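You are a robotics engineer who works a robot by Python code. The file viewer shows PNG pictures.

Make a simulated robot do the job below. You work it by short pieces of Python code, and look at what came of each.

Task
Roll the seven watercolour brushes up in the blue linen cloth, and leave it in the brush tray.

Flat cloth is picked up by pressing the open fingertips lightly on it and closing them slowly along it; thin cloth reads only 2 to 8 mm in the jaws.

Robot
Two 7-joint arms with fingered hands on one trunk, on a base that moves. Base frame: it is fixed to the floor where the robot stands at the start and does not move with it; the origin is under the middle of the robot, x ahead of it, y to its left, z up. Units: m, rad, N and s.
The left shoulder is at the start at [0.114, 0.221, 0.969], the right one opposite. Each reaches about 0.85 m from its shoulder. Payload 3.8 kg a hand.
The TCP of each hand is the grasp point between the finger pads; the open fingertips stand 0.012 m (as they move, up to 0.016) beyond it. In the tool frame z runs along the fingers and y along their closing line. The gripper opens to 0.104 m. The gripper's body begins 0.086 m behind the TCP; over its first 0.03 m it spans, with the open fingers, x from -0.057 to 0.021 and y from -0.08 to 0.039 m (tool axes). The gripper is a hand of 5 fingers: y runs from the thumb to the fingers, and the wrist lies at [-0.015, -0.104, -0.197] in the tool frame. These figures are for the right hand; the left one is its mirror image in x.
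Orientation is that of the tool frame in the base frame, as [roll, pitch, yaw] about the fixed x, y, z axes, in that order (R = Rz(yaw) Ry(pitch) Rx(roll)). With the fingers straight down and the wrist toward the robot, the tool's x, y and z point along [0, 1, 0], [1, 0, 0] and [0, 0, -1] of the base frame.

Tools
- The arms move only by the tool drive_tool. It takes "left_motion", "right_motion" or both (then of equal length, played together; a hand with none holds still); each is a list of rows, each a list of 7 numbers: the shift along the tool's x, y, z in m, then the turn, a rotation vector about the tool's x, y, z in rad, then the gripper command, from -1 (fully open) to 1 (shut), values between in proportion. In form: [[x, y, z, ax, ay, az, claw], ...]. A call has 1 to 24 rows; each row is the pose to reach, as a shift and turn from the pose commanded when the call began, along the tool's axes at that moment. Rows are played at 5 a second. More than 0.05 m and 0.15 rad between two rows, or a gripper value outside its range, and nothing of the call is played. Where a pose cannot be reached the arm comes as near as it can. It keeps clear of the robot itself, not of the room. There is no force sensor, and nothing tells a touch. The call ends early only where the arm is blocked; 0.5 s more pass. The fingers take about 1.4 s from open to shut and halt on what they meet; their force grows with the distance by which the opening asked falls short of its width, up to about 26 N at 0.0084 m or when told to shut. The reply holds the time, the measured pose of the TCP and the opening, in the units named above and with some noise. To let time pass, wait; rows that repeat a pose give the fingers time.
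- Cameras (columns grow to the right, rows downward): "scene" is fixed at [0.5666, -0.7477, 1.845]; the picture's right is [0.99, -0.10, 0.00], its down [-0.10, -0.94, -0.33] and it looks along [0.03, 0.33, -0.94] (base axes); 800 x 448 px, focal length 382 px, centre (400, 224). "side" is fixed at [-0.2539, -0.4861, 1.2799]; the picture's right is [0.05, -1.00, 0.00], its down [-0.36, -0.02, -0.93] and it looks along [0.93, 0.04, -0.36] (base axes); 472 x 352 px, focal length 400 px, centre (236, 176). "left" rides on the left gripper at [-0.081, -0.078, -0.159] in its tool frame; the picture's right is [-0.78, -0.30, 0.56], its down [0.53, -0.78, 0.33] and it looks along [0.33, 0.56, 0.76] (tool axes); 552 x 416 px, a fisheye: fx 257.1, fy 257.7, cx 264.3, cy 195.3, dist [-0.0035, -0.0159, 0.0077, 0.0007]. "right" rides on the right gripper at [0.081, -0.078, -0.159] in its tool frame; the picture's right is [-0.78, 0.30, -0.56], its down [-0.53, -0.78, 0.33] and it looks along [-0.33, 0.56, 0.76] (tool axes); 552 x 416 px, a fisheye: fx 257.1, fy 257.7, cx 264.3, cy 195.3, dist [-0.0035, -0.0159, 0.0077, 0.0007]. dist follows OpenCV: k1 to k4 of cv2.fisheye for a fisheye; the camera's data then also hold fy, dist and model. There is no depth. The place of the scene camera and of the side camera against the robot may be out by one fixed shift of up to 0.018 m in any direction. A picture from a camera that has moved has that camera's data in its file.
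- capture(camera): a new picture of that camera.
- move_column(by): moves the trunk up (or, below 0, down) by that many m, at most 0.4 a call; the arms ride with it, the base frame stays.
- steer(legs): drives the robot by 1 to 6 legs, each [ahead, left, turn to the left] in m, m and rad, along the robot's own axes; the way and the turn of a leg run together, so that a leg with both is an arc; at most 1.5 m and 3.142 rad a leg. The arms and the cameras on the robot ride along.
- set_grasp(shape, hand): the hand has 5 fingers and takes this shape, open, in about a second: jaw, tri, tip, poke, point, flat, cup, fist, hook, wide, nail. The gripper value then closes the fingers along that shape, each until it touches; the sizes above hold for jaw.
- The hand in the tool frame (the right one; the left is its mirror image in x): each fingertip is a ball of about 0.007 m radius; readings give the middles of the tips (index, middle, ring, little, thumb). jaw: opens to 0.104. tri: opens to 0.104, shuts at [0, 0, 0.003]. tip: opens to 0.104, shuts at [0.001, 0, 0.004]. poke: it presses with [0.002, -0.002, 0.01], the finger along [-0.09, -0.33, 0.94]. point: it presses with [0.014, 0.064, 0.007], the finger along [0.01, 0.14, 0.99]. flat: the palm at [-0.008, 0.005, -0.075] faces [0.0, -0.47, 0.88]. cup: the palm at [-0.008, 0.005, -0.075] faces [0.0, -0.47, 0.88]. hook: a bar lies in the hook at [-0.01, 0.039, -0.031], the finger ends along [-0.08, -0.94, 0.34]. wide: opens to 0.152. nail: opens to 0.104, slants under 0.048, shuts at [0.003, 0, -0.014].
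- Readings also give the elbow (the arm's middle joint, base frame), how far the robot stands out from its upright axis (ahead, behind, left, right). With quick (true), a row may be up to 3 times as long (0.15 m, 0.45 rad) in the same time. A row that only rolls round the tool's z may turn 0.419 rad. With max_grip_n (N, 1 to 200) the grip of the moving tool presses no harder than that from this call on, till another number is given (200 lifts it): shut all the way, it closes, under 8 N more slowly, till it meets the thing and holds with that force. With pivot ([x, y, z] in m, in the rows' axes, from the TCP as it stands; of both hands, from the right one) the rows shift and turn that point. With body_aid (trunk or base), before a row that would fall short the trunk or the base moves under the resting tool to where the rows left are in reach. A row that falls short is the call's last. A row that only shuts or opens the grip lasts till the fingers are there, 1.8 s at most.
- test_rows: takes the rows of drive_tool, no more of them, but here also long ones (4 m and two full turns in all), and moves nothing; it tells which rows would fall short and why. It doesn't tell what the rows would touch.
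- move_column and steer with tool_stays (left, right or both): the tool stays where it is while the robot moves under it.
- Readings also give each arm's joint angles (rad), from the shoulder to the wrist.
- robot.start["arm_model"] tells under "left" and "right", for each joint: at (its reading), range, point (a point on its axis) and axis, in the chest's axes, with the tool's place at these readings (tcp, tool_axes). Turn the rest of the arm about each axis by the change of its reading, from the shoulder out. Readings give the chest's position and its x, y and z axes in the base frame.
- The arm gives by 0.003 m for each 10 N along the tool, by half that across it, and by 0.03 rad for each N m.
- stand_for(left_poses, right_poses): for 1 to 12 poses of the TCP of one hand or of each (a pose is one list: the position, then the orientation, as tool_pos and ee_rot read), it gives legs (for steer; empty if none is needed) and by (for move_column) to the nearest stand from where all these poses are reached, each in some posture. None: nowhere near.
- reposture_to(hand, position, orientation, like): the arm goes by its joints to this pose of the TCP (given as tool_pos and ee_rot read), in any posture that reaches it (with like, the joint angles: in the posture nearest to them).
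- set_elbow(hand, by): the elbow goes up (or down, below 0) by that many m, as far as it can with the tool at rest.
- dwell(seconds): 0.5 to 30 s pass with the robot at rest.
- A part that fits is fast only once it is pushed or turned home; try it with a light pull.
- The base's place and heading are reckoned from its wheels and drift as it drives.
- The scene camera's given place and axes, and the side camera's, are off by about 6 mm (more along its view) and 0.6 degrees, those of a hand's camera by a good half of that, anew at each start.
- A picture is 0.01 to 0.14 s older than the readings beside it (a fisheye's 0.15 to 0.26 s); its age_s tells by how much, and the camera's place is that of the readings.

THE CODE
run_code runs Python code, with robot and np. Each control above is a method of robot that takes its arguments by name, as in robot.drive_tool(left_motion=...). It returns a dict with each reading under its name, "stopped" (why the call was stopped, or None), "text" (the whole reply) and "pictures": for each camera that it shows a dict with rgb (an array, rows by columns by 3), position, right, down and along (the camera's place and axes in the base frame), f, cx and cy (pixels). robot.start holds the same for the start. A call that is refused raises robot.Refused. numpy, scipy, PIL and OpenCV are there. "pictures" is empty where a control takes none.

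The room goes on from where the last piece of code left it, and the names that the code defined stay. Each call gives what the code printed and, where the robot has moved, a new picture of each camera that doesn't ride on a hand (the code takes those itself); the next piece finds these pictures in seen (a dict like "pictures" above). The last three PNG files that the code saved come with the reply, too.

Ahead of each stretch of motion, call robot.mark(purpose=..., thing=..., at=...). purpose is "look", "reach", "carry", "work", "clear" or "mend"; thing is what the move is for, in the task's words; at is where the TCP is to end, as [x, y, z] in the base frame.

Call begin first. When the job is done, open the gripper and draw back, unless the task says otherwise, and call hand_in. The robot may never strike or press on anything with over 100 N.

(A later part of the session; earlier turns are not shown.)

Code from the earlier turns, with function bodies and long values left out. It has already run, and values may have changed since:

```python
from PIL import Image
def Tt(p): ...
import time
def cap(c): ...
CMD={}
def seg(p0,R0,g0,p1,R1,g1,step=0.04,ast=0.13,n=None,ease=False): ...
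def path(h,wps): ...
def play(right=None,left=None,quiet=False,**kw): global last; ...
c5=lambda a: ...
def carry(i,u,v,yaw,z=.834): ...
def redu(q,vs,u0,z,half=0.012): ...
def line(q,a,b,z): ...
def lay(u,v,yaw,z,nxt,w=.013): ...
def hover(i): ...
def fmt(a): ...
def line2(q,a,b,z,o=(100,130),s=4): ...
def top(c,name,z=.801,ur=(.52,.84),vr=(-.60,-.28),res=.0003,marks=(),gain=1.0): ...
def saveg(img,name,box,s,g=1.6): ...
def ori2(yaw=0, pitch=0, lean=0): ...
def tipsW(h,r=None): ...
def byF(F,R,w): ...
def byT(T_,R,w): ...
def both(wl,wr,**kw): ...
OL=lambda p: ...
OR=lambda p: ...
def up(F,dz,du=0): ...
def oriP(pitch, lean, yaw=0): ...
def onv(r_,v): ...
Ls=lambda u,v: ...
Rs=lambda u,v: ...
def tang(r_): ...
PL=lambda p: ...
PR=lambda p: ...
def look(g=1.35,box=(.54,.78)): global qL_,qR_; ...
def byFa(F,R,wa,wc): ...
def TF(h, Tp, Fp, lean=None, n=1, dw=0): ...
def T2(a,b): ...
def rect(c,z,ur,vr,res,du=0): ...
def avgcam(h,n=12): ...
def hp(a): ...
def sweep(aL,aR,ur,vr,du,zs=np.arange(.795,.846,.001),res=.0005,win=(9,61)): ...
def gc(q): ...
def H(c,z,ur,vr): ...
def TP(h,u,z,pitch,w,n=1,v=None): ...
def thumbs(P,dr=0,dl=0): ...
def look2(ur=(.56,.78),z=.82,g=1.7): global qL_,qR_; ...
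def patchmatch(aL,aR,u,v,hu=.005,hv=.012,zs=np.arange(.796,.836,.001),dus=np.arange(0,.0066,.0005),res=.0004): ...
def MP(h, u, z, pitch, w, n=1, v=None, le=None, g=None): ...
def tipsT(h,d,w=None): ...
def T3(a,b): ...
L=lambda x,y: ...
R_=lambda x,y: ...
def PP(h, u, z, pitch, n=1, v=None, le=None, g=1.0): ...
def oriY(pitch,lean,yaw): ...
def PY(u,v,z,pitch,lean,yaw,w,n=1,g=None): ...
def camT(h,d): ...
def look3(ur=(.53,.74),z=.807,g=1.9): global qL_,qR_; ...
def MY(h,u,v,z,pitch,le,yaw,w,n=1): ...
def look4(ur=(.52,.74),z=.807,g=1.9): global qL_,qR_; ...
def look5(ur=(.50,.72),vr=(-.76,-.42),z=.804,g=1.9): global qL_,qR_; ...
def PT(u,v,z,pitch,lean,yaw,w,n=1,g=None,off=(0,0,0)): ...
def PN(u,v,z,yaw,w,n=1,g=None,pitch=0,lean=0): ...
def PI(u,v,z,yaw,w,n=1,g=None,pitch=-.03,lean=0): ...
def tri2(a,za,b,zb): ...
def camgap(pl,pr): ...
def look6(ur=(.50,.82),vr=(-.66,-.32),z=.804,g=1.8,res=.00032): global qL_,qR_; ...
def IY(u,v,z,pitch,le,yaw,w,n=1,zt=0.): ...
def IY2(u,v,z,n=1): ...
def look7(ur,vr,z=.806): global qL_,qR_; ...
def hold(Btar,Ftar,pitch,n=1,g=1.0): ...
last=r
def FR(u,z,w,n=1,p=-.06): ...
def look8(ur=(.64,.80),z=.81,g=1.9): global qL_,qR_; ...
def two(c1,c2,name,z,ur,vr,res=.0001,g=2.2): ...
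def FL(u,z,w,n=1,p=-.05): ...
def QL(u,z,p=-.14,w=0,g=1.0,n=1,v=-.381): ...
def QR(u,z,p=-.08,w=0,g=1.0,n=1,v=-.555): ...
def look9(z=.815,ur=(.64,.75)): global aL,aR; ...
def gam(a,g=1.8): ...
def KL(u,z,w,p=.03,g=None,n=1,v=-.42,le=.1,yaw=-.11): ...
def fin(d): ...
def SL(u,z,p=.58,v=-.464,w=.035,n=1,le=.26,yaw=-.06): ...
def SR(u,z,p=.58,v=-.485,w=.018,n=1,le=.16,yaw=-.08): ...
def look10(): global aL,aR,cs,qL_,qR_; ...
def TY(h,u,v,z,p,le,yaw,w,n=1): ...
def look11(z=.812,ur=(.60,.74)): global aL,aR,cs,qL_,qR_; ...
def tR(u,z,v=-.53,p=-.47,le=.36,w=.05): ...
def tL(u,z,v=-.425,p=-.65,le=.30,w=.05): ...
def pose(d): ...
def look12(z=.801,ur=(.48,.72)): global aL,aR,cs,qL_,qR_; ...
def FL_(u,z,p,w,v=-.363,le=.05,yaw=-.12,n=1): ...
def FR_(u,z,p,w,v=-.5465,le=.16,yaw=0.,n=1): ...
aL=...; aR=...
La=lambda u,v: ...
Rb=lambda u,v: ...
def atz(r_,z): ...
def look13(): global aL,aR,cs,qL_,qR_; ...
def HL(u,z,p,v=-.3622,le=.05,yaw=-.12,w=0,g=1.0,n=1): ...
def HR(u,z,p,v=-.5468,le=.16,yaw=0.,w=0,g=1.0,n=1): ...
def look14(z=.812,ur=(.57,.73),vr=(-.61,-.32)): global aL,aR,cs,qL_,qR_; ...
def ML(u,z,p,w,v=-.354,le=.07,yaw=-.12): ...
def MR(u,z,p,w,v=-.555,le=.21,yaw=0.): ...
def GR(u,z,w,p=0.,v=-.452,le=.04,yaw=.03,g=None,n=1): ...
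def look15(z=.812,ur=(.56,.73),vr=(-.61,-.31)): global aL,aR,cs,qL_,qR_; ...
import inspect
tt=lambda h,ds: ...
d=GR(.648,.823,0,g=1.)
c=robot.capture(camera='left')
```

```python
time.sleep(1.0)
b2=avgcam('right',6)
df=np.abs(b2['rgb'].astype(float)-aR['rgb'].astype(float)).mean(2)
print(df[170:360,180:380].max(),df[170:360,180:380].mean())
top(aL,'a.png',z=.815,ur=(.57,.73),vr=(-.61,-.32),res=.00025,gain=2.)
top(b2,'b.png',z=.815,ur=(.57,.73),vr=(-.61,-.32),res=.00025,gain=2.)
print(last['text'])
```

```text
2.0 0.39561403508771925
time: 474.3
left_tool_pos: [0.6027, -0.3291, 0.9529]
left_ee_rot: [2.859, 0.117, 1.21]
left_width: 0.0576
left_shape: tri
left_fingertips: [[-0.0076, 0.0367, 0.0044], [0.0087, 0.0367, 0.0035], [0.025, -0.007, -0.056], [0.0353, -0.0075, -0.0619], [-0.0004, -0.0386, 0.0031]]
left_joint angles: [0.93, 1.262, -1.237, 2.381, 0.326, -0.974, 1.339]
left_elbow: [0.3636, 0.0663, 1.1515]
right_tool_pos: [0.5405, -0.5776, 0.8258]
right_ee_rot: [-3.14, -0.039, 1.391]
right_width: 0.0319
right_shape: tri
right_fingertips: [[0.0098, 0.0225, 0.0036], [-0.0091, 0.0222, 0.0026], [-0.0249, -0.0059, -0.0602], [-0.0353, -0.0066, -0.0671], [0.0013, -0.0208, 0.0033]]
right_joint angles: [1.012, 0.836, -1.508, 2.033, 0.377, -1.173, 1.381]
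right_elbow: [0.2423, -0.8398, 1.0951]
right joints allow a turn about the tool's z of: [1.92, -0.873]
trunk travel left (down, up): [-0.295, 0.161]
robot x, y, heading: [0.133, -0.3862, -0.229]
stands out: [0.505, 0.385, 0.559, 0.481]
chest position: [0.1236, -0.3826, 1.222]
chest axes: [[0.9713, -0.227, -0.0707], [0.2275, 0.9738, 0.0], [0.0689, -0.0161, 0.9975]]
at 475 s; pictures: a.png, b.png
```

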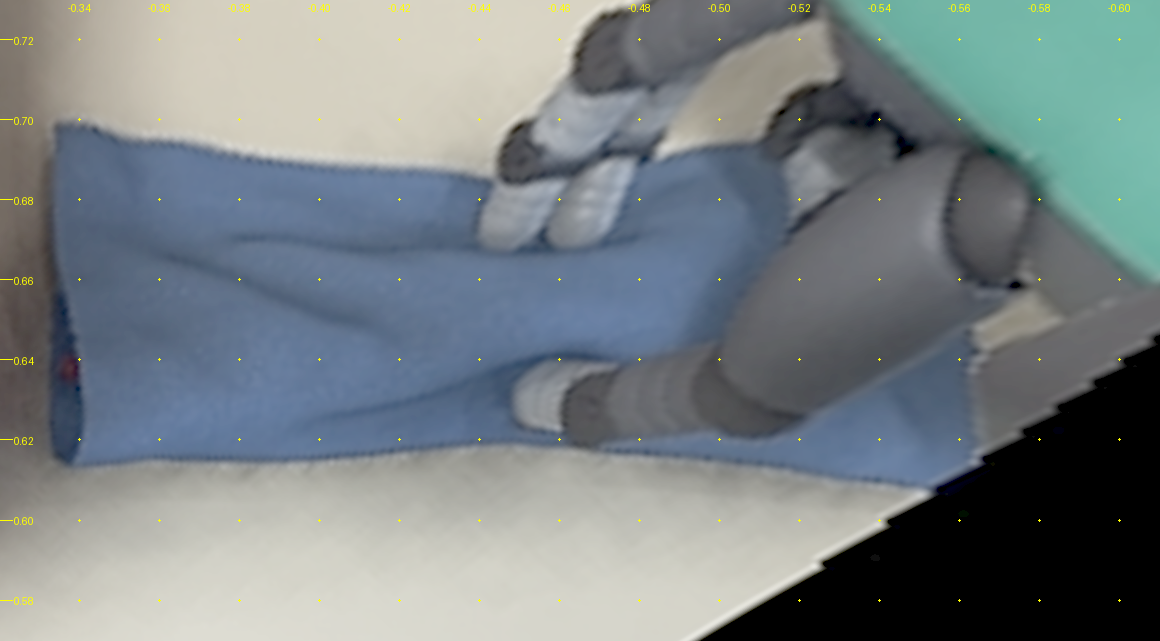

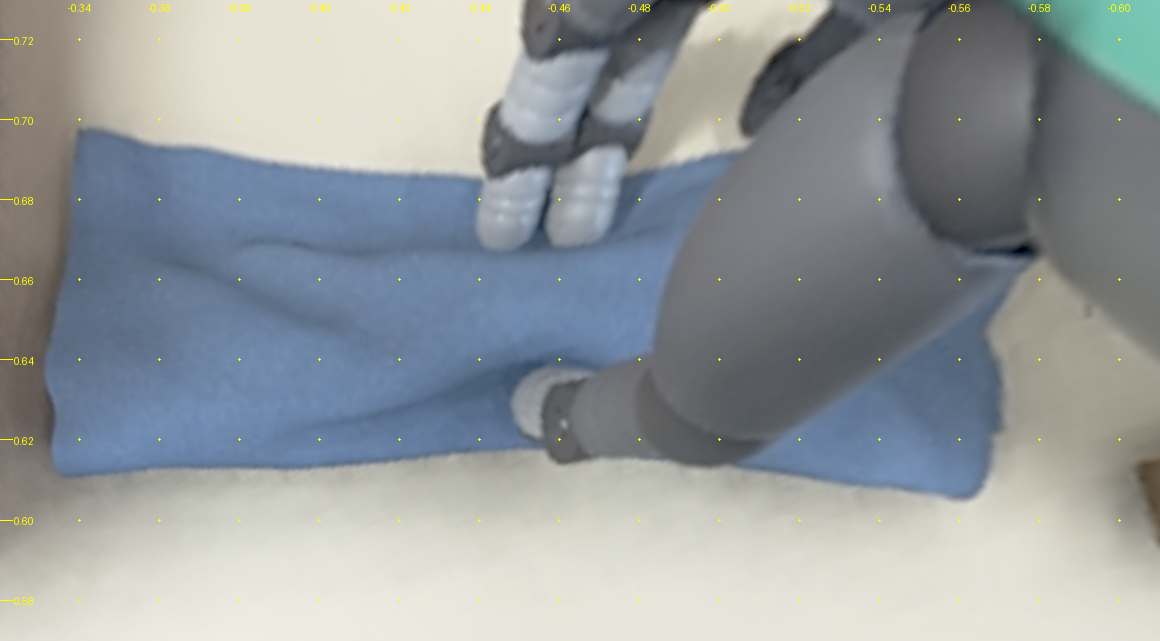

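```python
d=GR(.650,.848,0,g=1.)
robot.mark(purpose='carry',thing='the rolled blue linen cloth with the brushes',at=[float(x) for x in d['p']])
r=play(right=path('right',[GR(.650,.848,0,g=1.,n=8)]),max_grip_n=3)
def look16():
    global aL,aR
    time.sleep(.4);aL,aR=avgcam('left',6),avgcam('right',6)
    Image.fromarray(gam(aL['rgb'],2.0)).crop((352,80,552,280)).resize((1100,1100),Image.BICUBIC).save('a.png')
    Image.fromarray(gam(aR['rgb'],1.8)).crop((40,70,400,360)).resize((1080,870),Image.BICUBIC).save('b.png')
    s=np.mean([cap('side')['rgb'].astype(float) for _ in range(6)],0).astype(np.uint8)
    Image.fromarray(gam(s,1.6)).crop((265,185,405,285)).resize((980,700),Image.BICUBIC).save('c.png')
look16();print(last['right_width'],[Tt(x).round(4) for x in tipsW('right')])
```

```text
right t 476.6 at [ 0.648  -0.4541  0.8516] err [-0.002  -0.002   0.0001] rot err [ 0.001 -0.001  0.003] w 0.0032 q [1.063, 0.852, -1.499, 2.075, 0.435, -1.21, 1.368] elbow [ 0.41 -0.77  1.11]
0.0032 [array([ 0.659 , -0.4427,  0.8488]), array([ 0.6605, -0.4608,  0.8475]), array([ 0.6444, -0.4782,  0.9066]), array([ 0.6427, -0.4918,  0.9119]), array([ 0.6412, -0.4522,  0.8485])]
at 477 s; pictures: scene, side, a.png, b.png, c.png
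```

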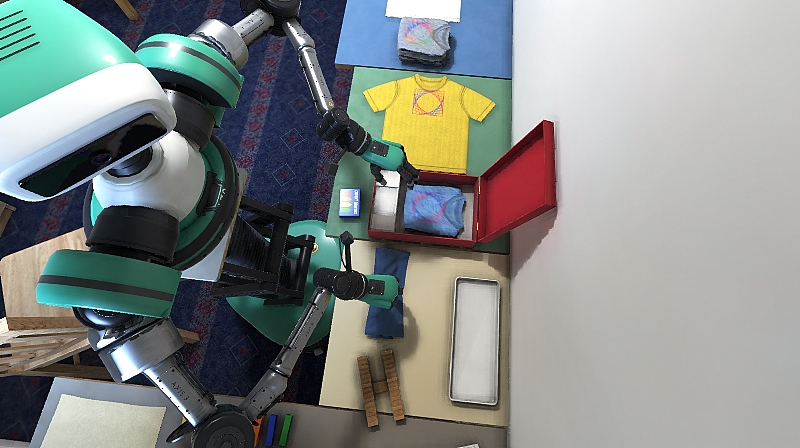

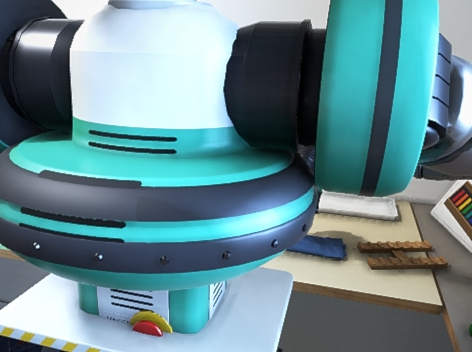

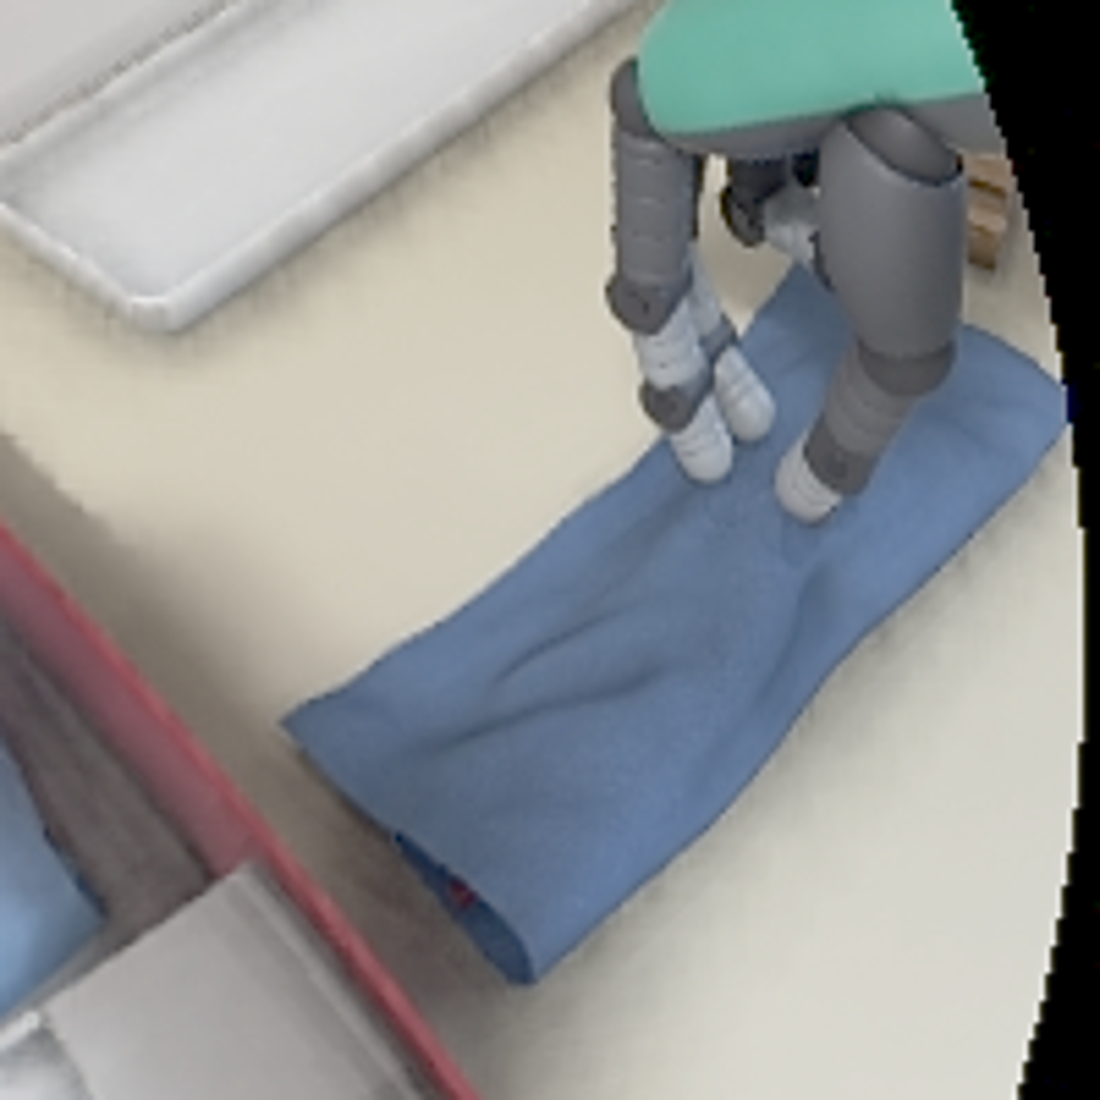

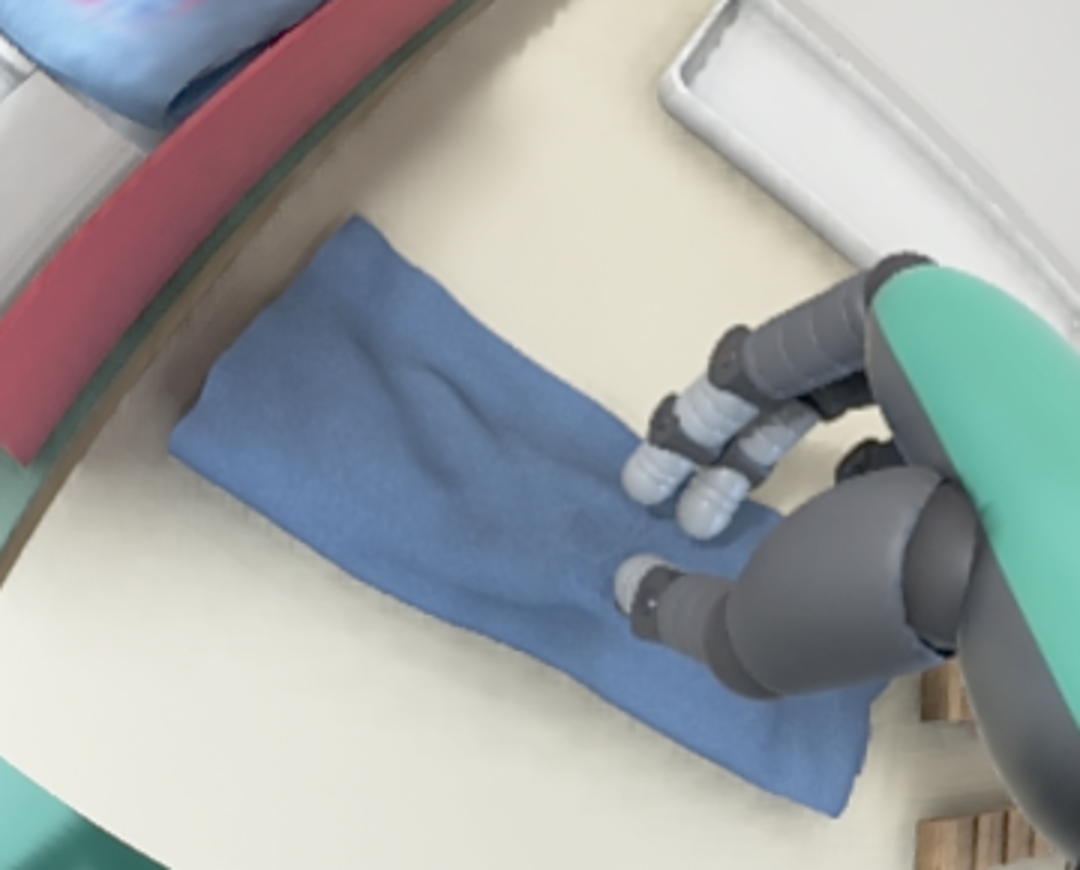

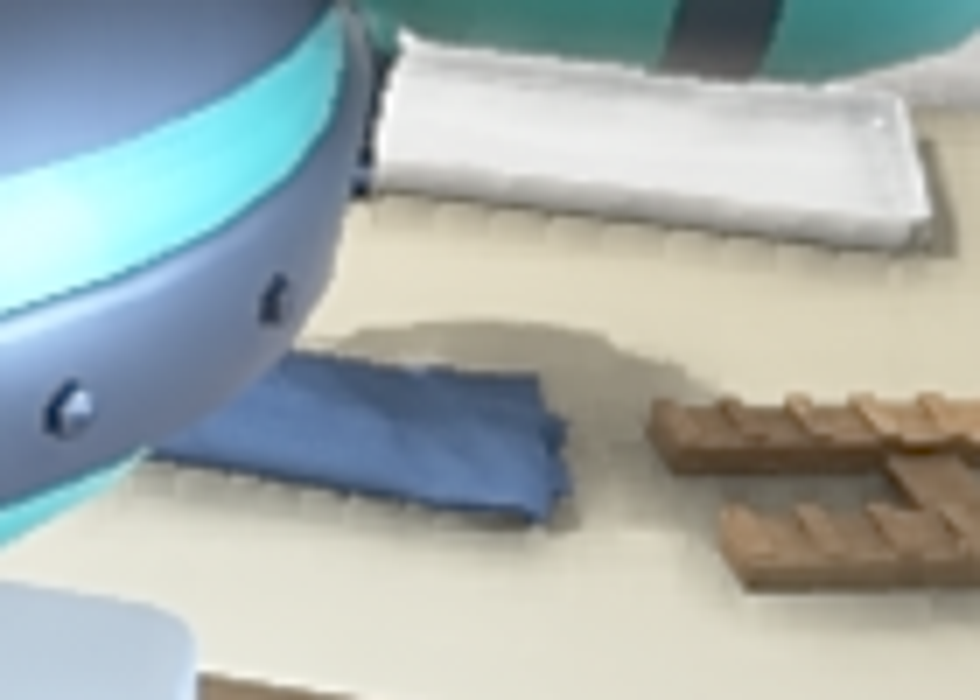

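```python
top(aL,'a.png',z=.808,ur=(.57,.73),vr=(-.61,-.32),res=.00025,gain=2.)
top(aR,'b.png',z=.808,ur=(.57,.73),vr=(-.61,-.32),res=.00025,gain=2.)
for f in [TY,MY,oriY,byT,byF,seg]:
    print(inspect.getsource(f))
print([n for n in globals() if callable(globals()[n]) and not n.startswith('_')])
```

```text
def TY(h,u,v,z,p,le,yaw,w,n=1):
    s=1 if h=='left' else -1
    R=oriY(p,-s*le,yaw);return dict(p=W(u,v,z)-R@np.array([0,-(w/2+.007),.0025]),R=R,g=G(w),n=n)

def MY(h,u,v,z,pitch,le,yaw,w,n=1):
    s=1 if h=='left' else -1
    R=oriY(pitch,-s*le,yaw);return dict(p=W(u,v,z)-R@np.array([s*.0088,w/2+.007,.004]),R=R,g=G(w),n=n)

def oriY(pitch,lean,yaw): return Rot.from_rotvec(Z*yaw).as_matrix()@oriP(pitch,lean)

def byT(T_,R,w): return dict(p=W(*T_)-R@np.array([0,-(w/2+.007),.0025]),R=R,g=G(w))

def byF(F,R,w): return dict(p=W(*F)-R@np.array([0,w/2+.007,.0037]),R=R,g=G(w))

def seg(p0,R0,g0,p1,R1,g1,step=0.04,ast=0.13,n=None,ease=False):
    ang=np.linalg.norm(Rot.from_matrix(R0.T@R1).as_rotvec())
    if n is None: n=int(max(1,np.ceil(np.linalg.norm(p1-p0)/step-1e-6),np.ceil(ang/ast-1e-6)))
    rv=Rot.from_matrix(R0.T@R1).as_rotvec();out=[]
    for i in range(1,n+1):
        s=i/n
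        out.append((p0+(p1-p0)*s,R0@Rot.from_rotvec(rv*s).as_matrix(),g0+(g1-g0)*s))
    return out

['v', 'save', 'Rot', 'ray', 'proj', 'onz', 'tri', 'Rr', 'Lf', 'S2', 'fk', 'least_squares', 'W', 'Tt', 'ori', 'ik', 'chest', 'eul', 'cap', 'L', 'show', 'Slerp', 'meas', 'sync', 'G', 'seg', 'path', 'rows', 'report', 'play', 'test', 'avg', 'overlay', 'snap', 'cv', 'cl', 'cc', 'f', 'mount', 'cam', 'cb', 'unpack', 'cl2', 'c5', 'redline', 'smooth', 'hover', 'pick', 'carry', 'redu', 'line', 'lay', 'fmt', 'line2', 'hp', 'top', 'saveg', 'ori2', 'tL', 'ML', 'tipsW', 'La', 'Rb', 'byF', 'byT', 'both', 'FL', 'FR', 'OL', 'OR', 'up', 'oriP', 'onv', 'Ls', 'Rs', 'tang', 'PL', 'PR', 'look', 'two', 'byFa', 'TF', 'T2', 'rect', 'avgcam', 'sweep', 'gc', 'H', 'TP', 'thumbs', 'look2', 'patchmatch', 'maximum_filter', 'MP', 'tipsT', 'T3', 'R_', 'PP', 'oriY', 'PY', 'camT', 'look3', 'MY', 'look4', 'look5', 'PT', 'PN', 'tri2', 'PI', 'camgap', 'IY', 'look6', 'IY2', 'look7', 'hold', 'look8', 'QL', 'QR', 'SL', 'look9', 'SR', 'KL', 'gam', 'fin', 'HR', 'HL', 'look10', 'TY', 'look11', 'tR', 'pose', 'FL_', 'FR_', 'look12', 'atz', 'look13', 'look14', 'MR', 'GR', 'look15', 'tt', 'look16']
at 477 s; pictures: a.png, b.png
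```

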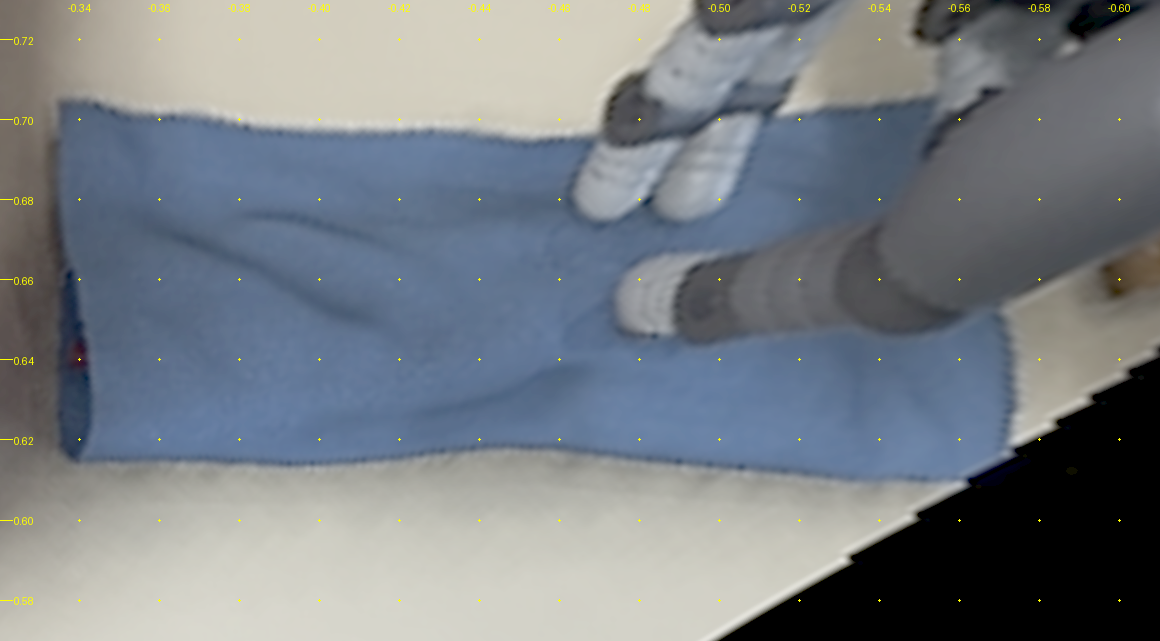

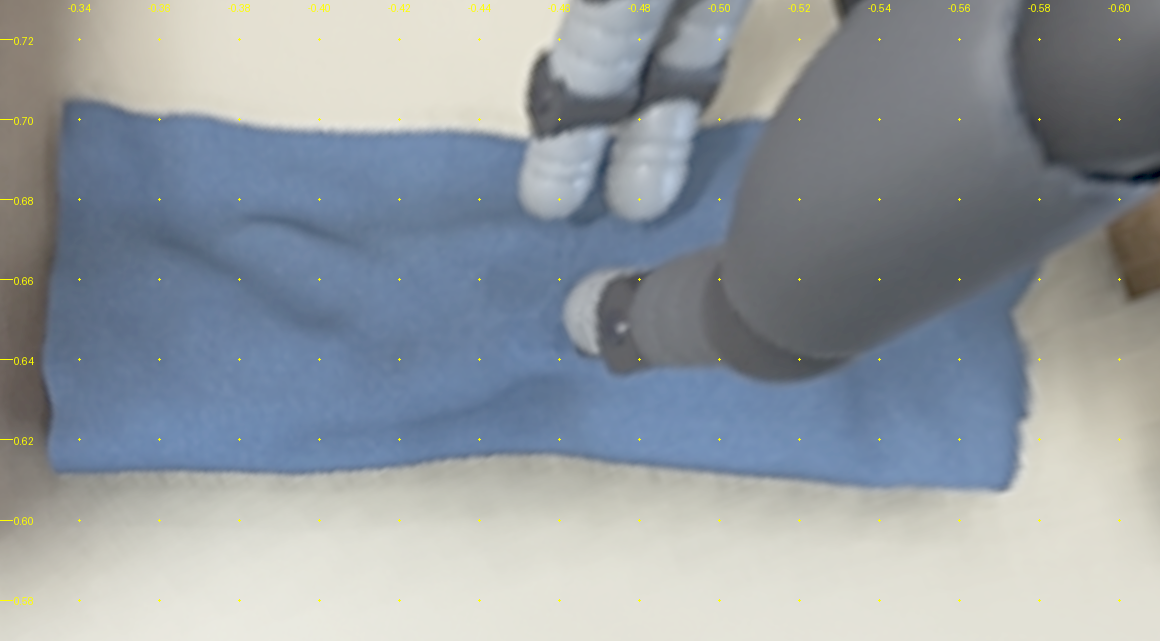

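```python
d=GR(.647,.8074,0,p=-.045,g=1.)
print(tipsT('right',d,.044),tipsT('right',GR(.647,.812,0,p=-.02),.046))
robot.mark(purpose='mend',thing='the rolled blue linen cloth with the brushes',at=[float(x) for x in d['p']])
r=play(right=path('right',[GR(.647,.838,.07,p=-.01,n=4),GR(.647,.812,.07,p=-.02,n=3),GR(.647,.812,.04,p=-.02,n=4),GR(.647,.8074,.03,p=-.045,n=4),GR(.647,.8074,.02,p=-.045,n=3)]),max_grip_n=4.5)
look16();print(last['right_width'],[Tt(x).round(4) for x in tipsW('right')])
```

```text
[[0.6757, -0.4423, 0.8086], [0.6763, -0.4599, 0.8079], [0.618, -0.4529, 0.8066]] [[0.6767, -0.4423, 0.8125], [0.6773, -0.4599, 0.8117], [0.617, -0.4529, 0.8119]]
right t 481.8 at [ 0.647  -0.452   0.8148] err [0.0002 0.0002 0.0039] rot err [-0.003  0.004  0.001] w 0.0404 q [0.979, 0.831, -1.527, 2.023, 0.278, -1.143, 1.429] elbow [ 0.4  -0.77  1.09]
0.0404 [array([ 0.6724, -0.4429,  0.8085]), array([ 0.6742, -0.4607,  0.8077]), array([ 0.6388, -0.4797,  0.8728]), array([ 0.6378, -0.4924,  0.8761]), array([ 0.6194, -0.453 ,  0.8069])]
at 482 s; pictures: scene, side, a.png, b.png, c.png
```

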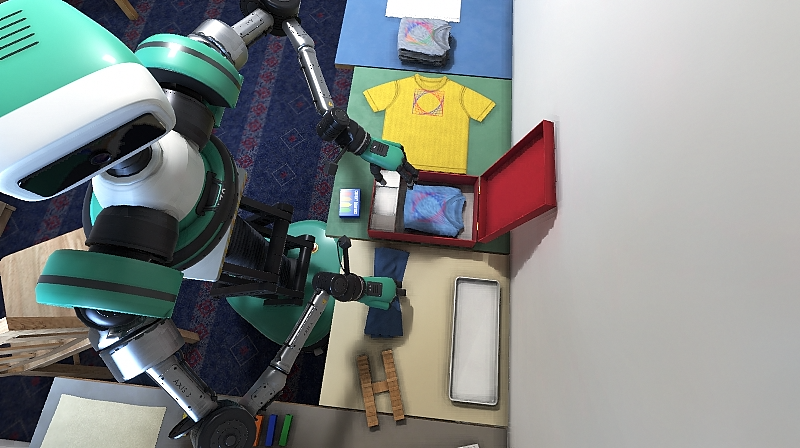

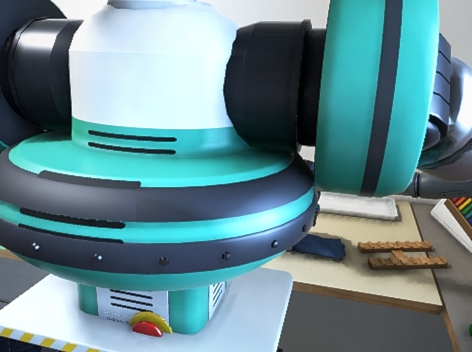

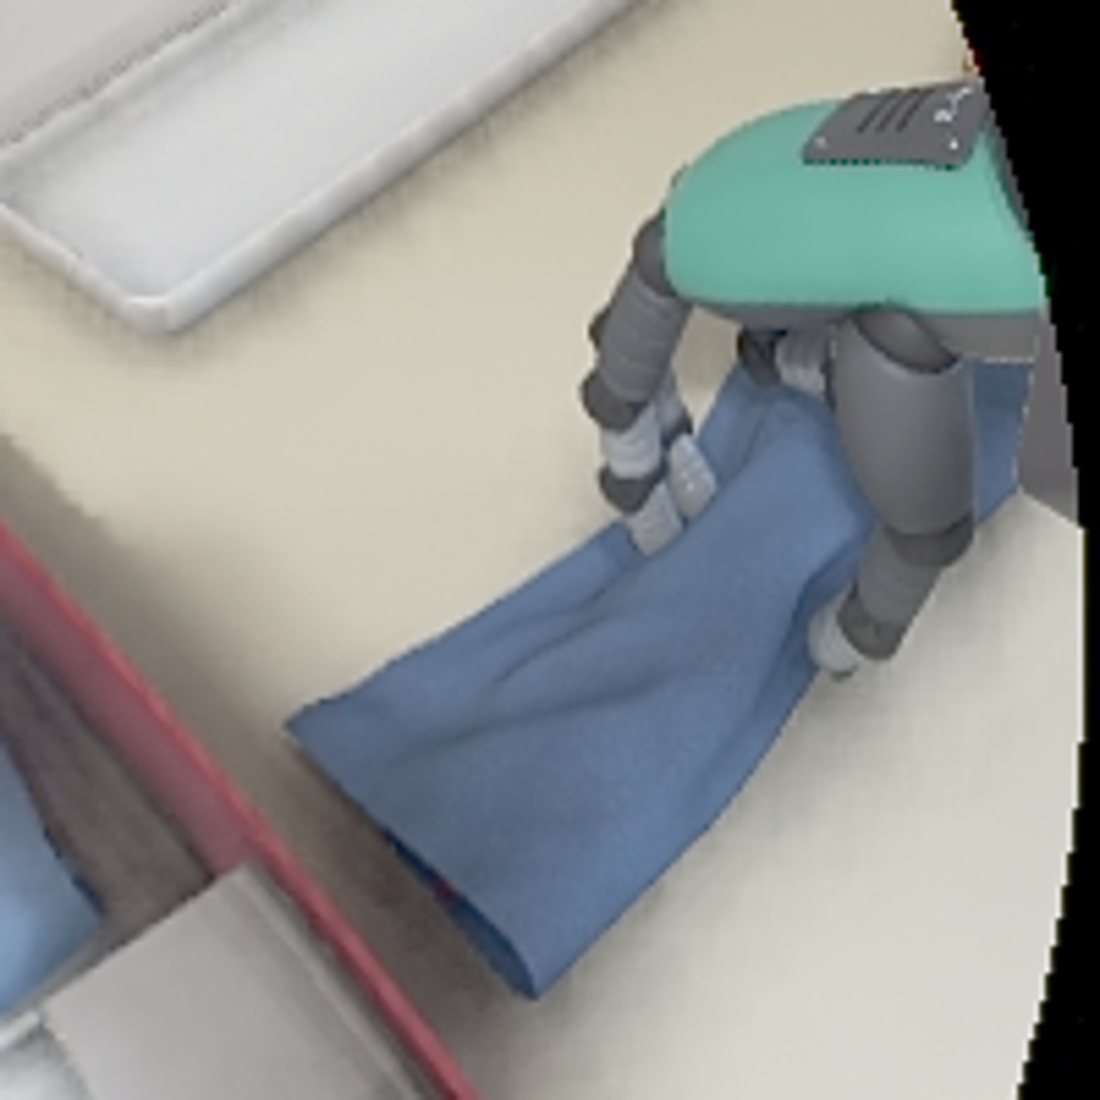

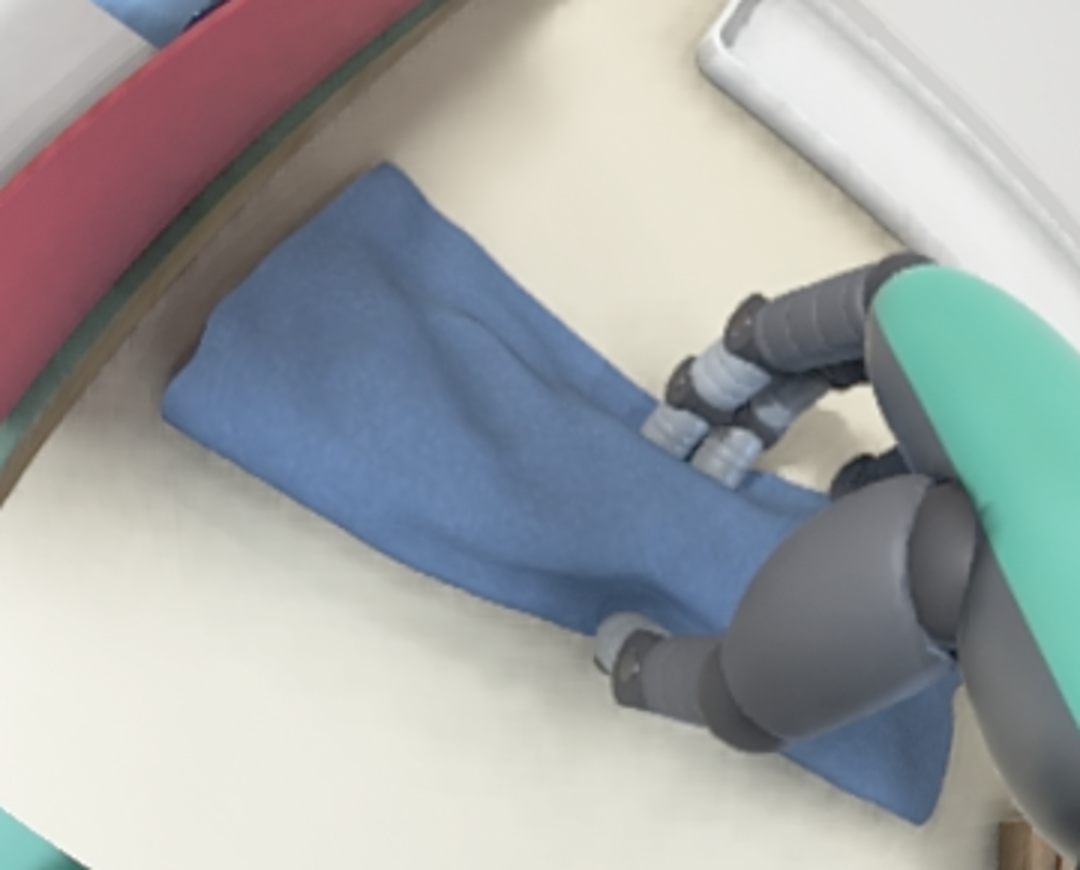

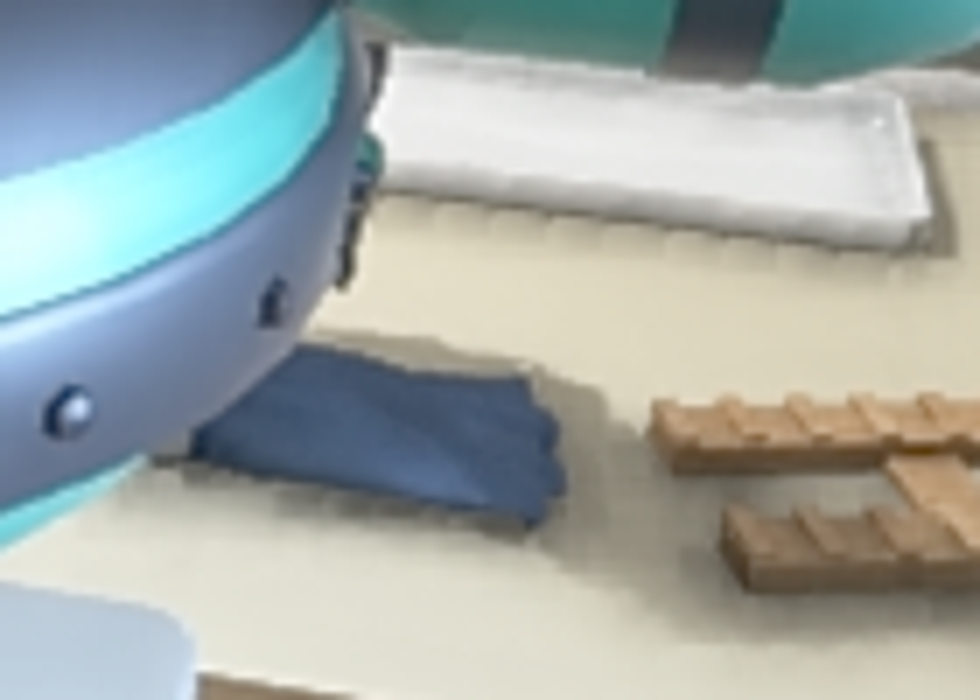

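```python
P=[]
for i in range(20):
    c=cap('right');P.append(c['position'])
P=np.array(P);print(P.mean(0),P.std(0))
p,R,g=CMD['right'];print(p+R@np.array([.081,-.078,-.159]))
print(last['right_fingertips'])
P=np.array([cap('left')['position'] for i in range(20)]);p,R,g=CMD['left'];print(P.mean(0),P.std(0),p+R@np.array([-.081,-.078,-.159]))
```

```text
[ 0.4705 -0.4857  0.9713] [0. 0. 0.]
[ 0.4694 -0.487   0.9693]
[[0.0083, 0.0257, 0.0039], [-0.0095, 0.0269, 0.004], [-0.0248, -0.0061, -0.0633], [-0.0373, -0.0073, -0.0671], [-0.0001, -0.0276, 0.0028]]
[ 0.4674 -0.3477  1.0917] [0. 0. 0.] [ 0.4695 -0.3499  1.0928]
at 482 s; pictures: none, as the robot has not moved
```

```python
d=GR(.650,.8078,0,p=-.09,g=1.,n=3)
print(tipsT('right',d,.038))
robot.mark(purpose='reach',thing='the rolled blue linen cloth with the brushes',at=[float(x) for x in d['p']])
r=play(right=path('right',[d,dict(d,n=2)]),max_grip_n=5)
look16();print(last['right_width'],[Tt(x).round(4) for x in tipsW('right')])
p,R,g=CMD['right'];print(cap('right')['position']-(p+R@np.array([.081,-.078,-.159])))
```

```text
[[0.6756, -0.4424, 0.81], [0.6762, -0.46, 0.8093], [0.6241, -0.4528, 0.806]]
right t 483.2 at [ 0.648  -0.4517  0.8141] err [-0.0017  0.0005  0.0028] rot err [ 0.003  0.006 -0.001] w 0.0313 q [0.96, 0.834, -1.534, 2.032, 0.206, -1.136, 1.457] elbow [ 0.4  -0.77  1.09]
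0.0313 [array([ 0.6698, -0.4422,  0.8108]), array([ 0.6707, -0.4603,  0.8103]), array([ 0.6403, -0.4799,  0.8732]), array([ 0.6389, -0.4921,  0.8775]), array([ 0.6269, -0.4524,  0.8063])]
[-0.003   0.0009  0.002 ]
at 484 s; pictures: scene, side, a.png, b.png, c.png
```

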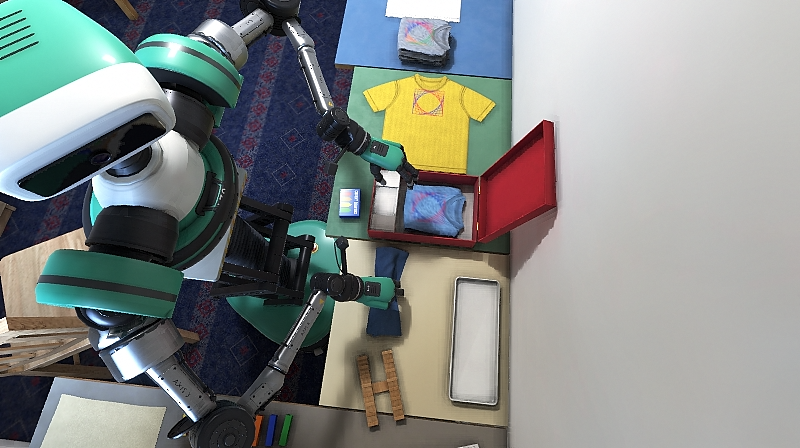

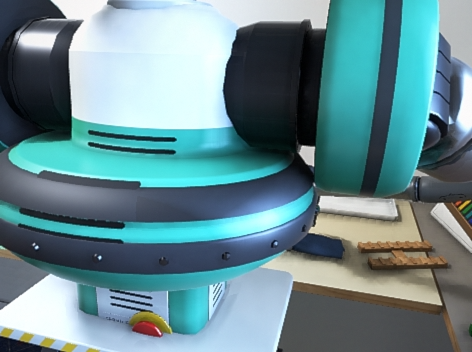

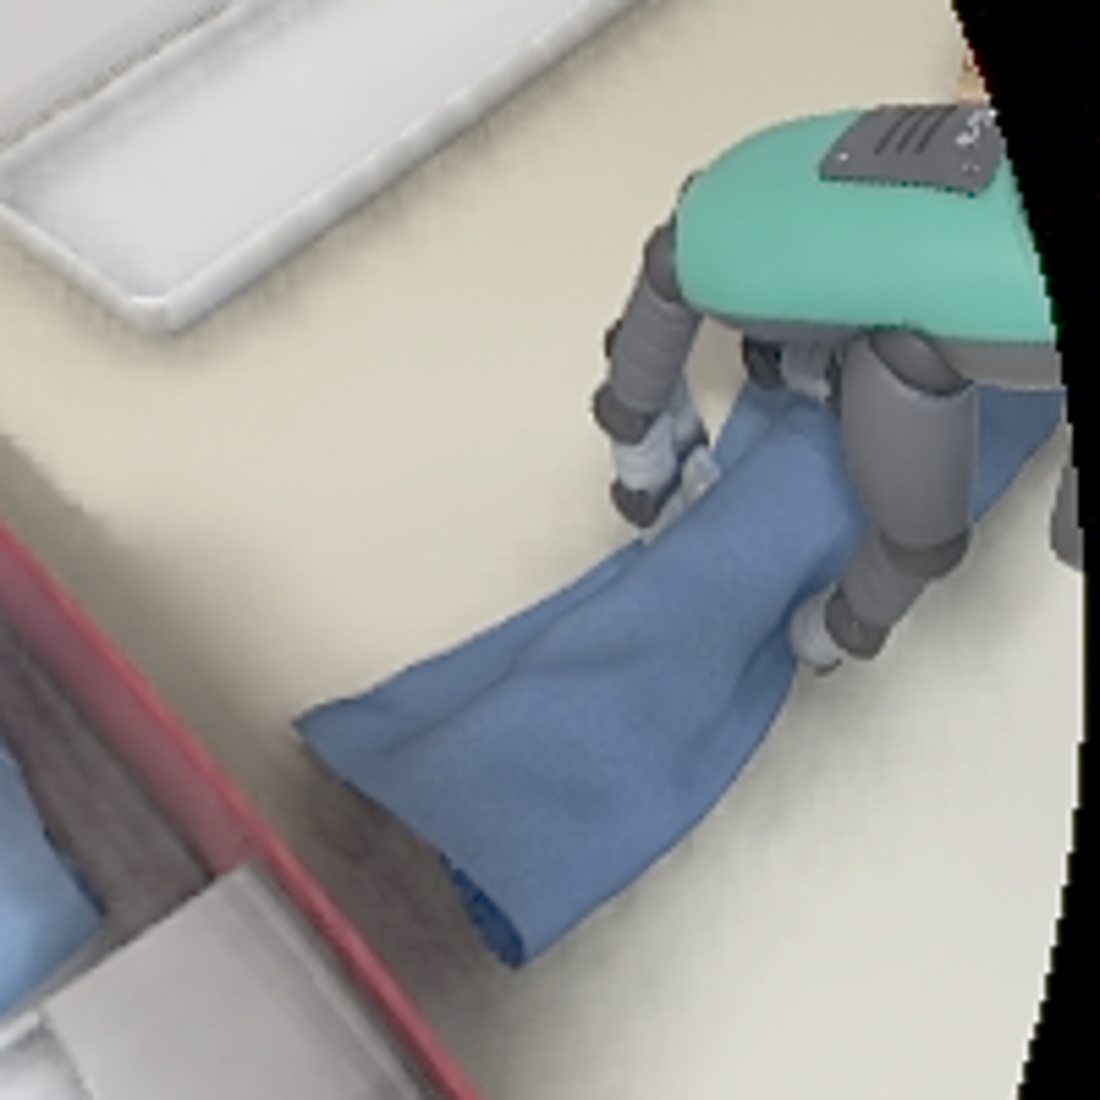

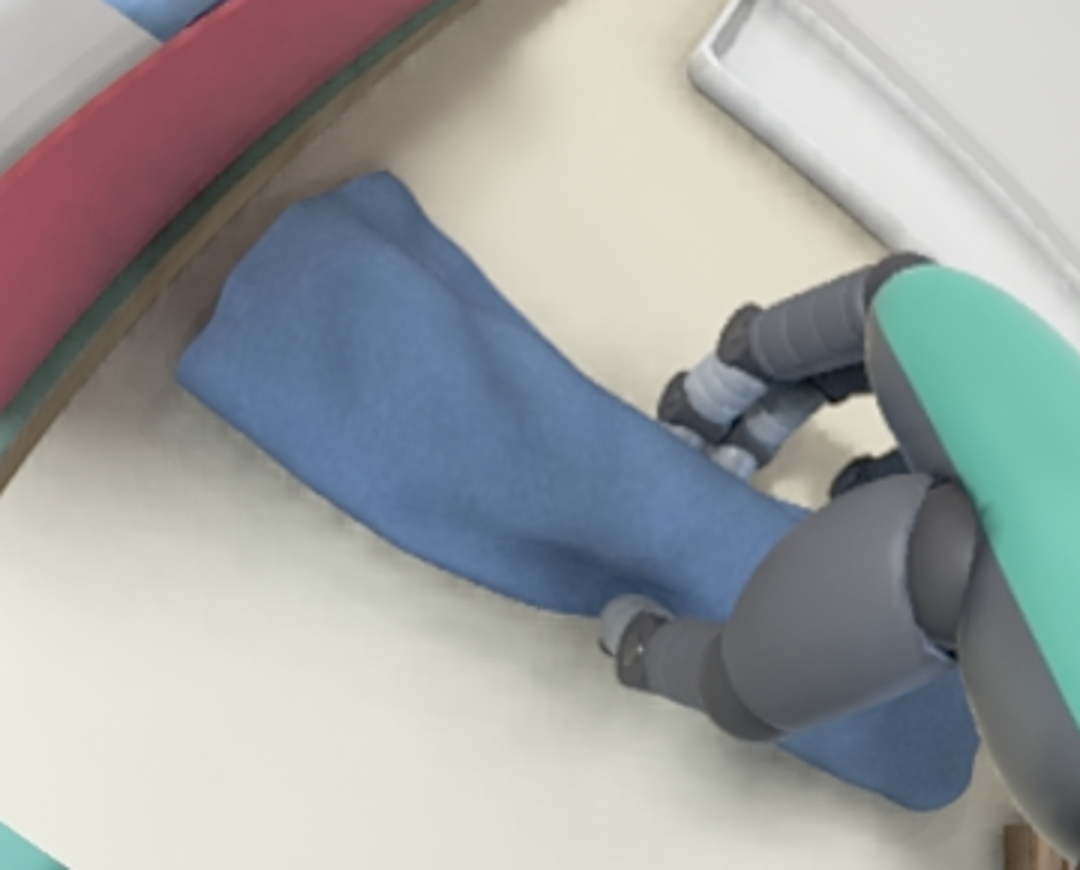

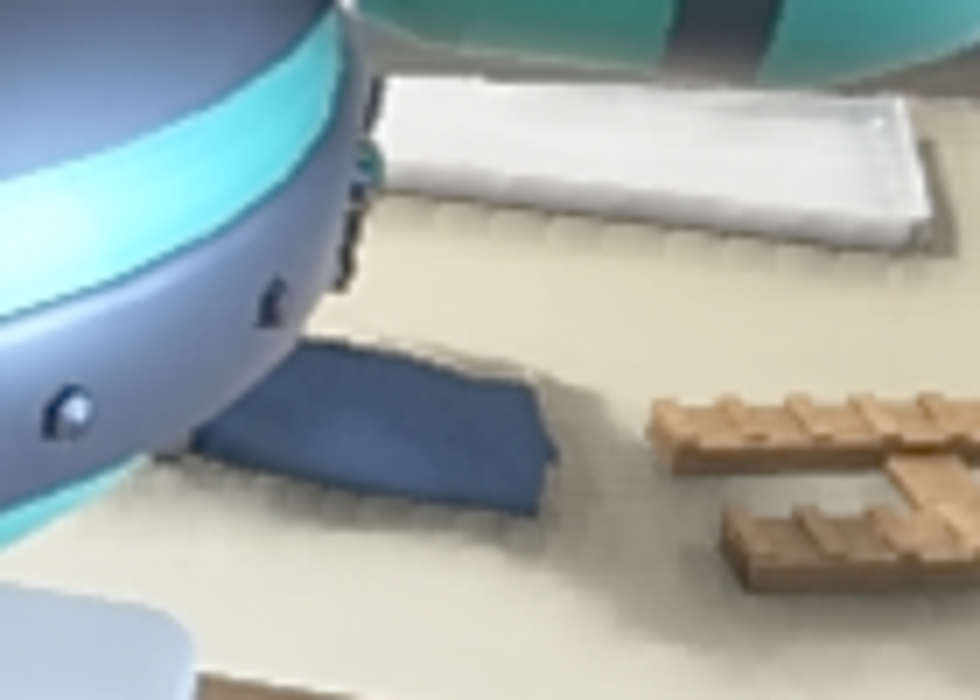

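```python
d=GR(.650,.822,0,p=.02,g=1.,n=5)
robot.mark(purpose='carry',thing='the rolled blue linen cloth with the brushes',at=[float(x) for x in d['p']])
r=play(right=path('right',[GR(.651,.8095,0,p=-.03,g=1.,n=2),GR(.651,.8105,0,p=-.02,g=1.,n=3),d]),max_grip_n=5)
look16();print(last['right_width'],[Tt(x).round(4) for x in tipsW('right')])
p,R,g=CMD['right'];print(cap('right')['position']-(p+R@np.array([.081,-.078,-.159])))
```

```text
right t 486.8 at [ 0.6492 -0.4519  0.8242] err [-0.0008  0.0002 -0.0013] rot err [-0.001 -0.001 -0.002] w 0.0201 q [1.03, 0.822, -1.524, 2.011, 0.405, -1.166, 1.374] elbow [ 0.41 -0.77  1.09]
0.0201 [array([ 0.6658, -0.4422,  0.8222]), array([ 0.6659, -0.4603,  0.8215]), array([ 0.6476, -0.4796,  0.8881]), array([ 0.6466, -0.4919,  0.8927]), array([ 0.6343, -0.4522,  0.8247])]
[-0.0019  0.0008 -0.002 ]
at 489 s; pictures: scene, side, a.png, b.png, c.png
```

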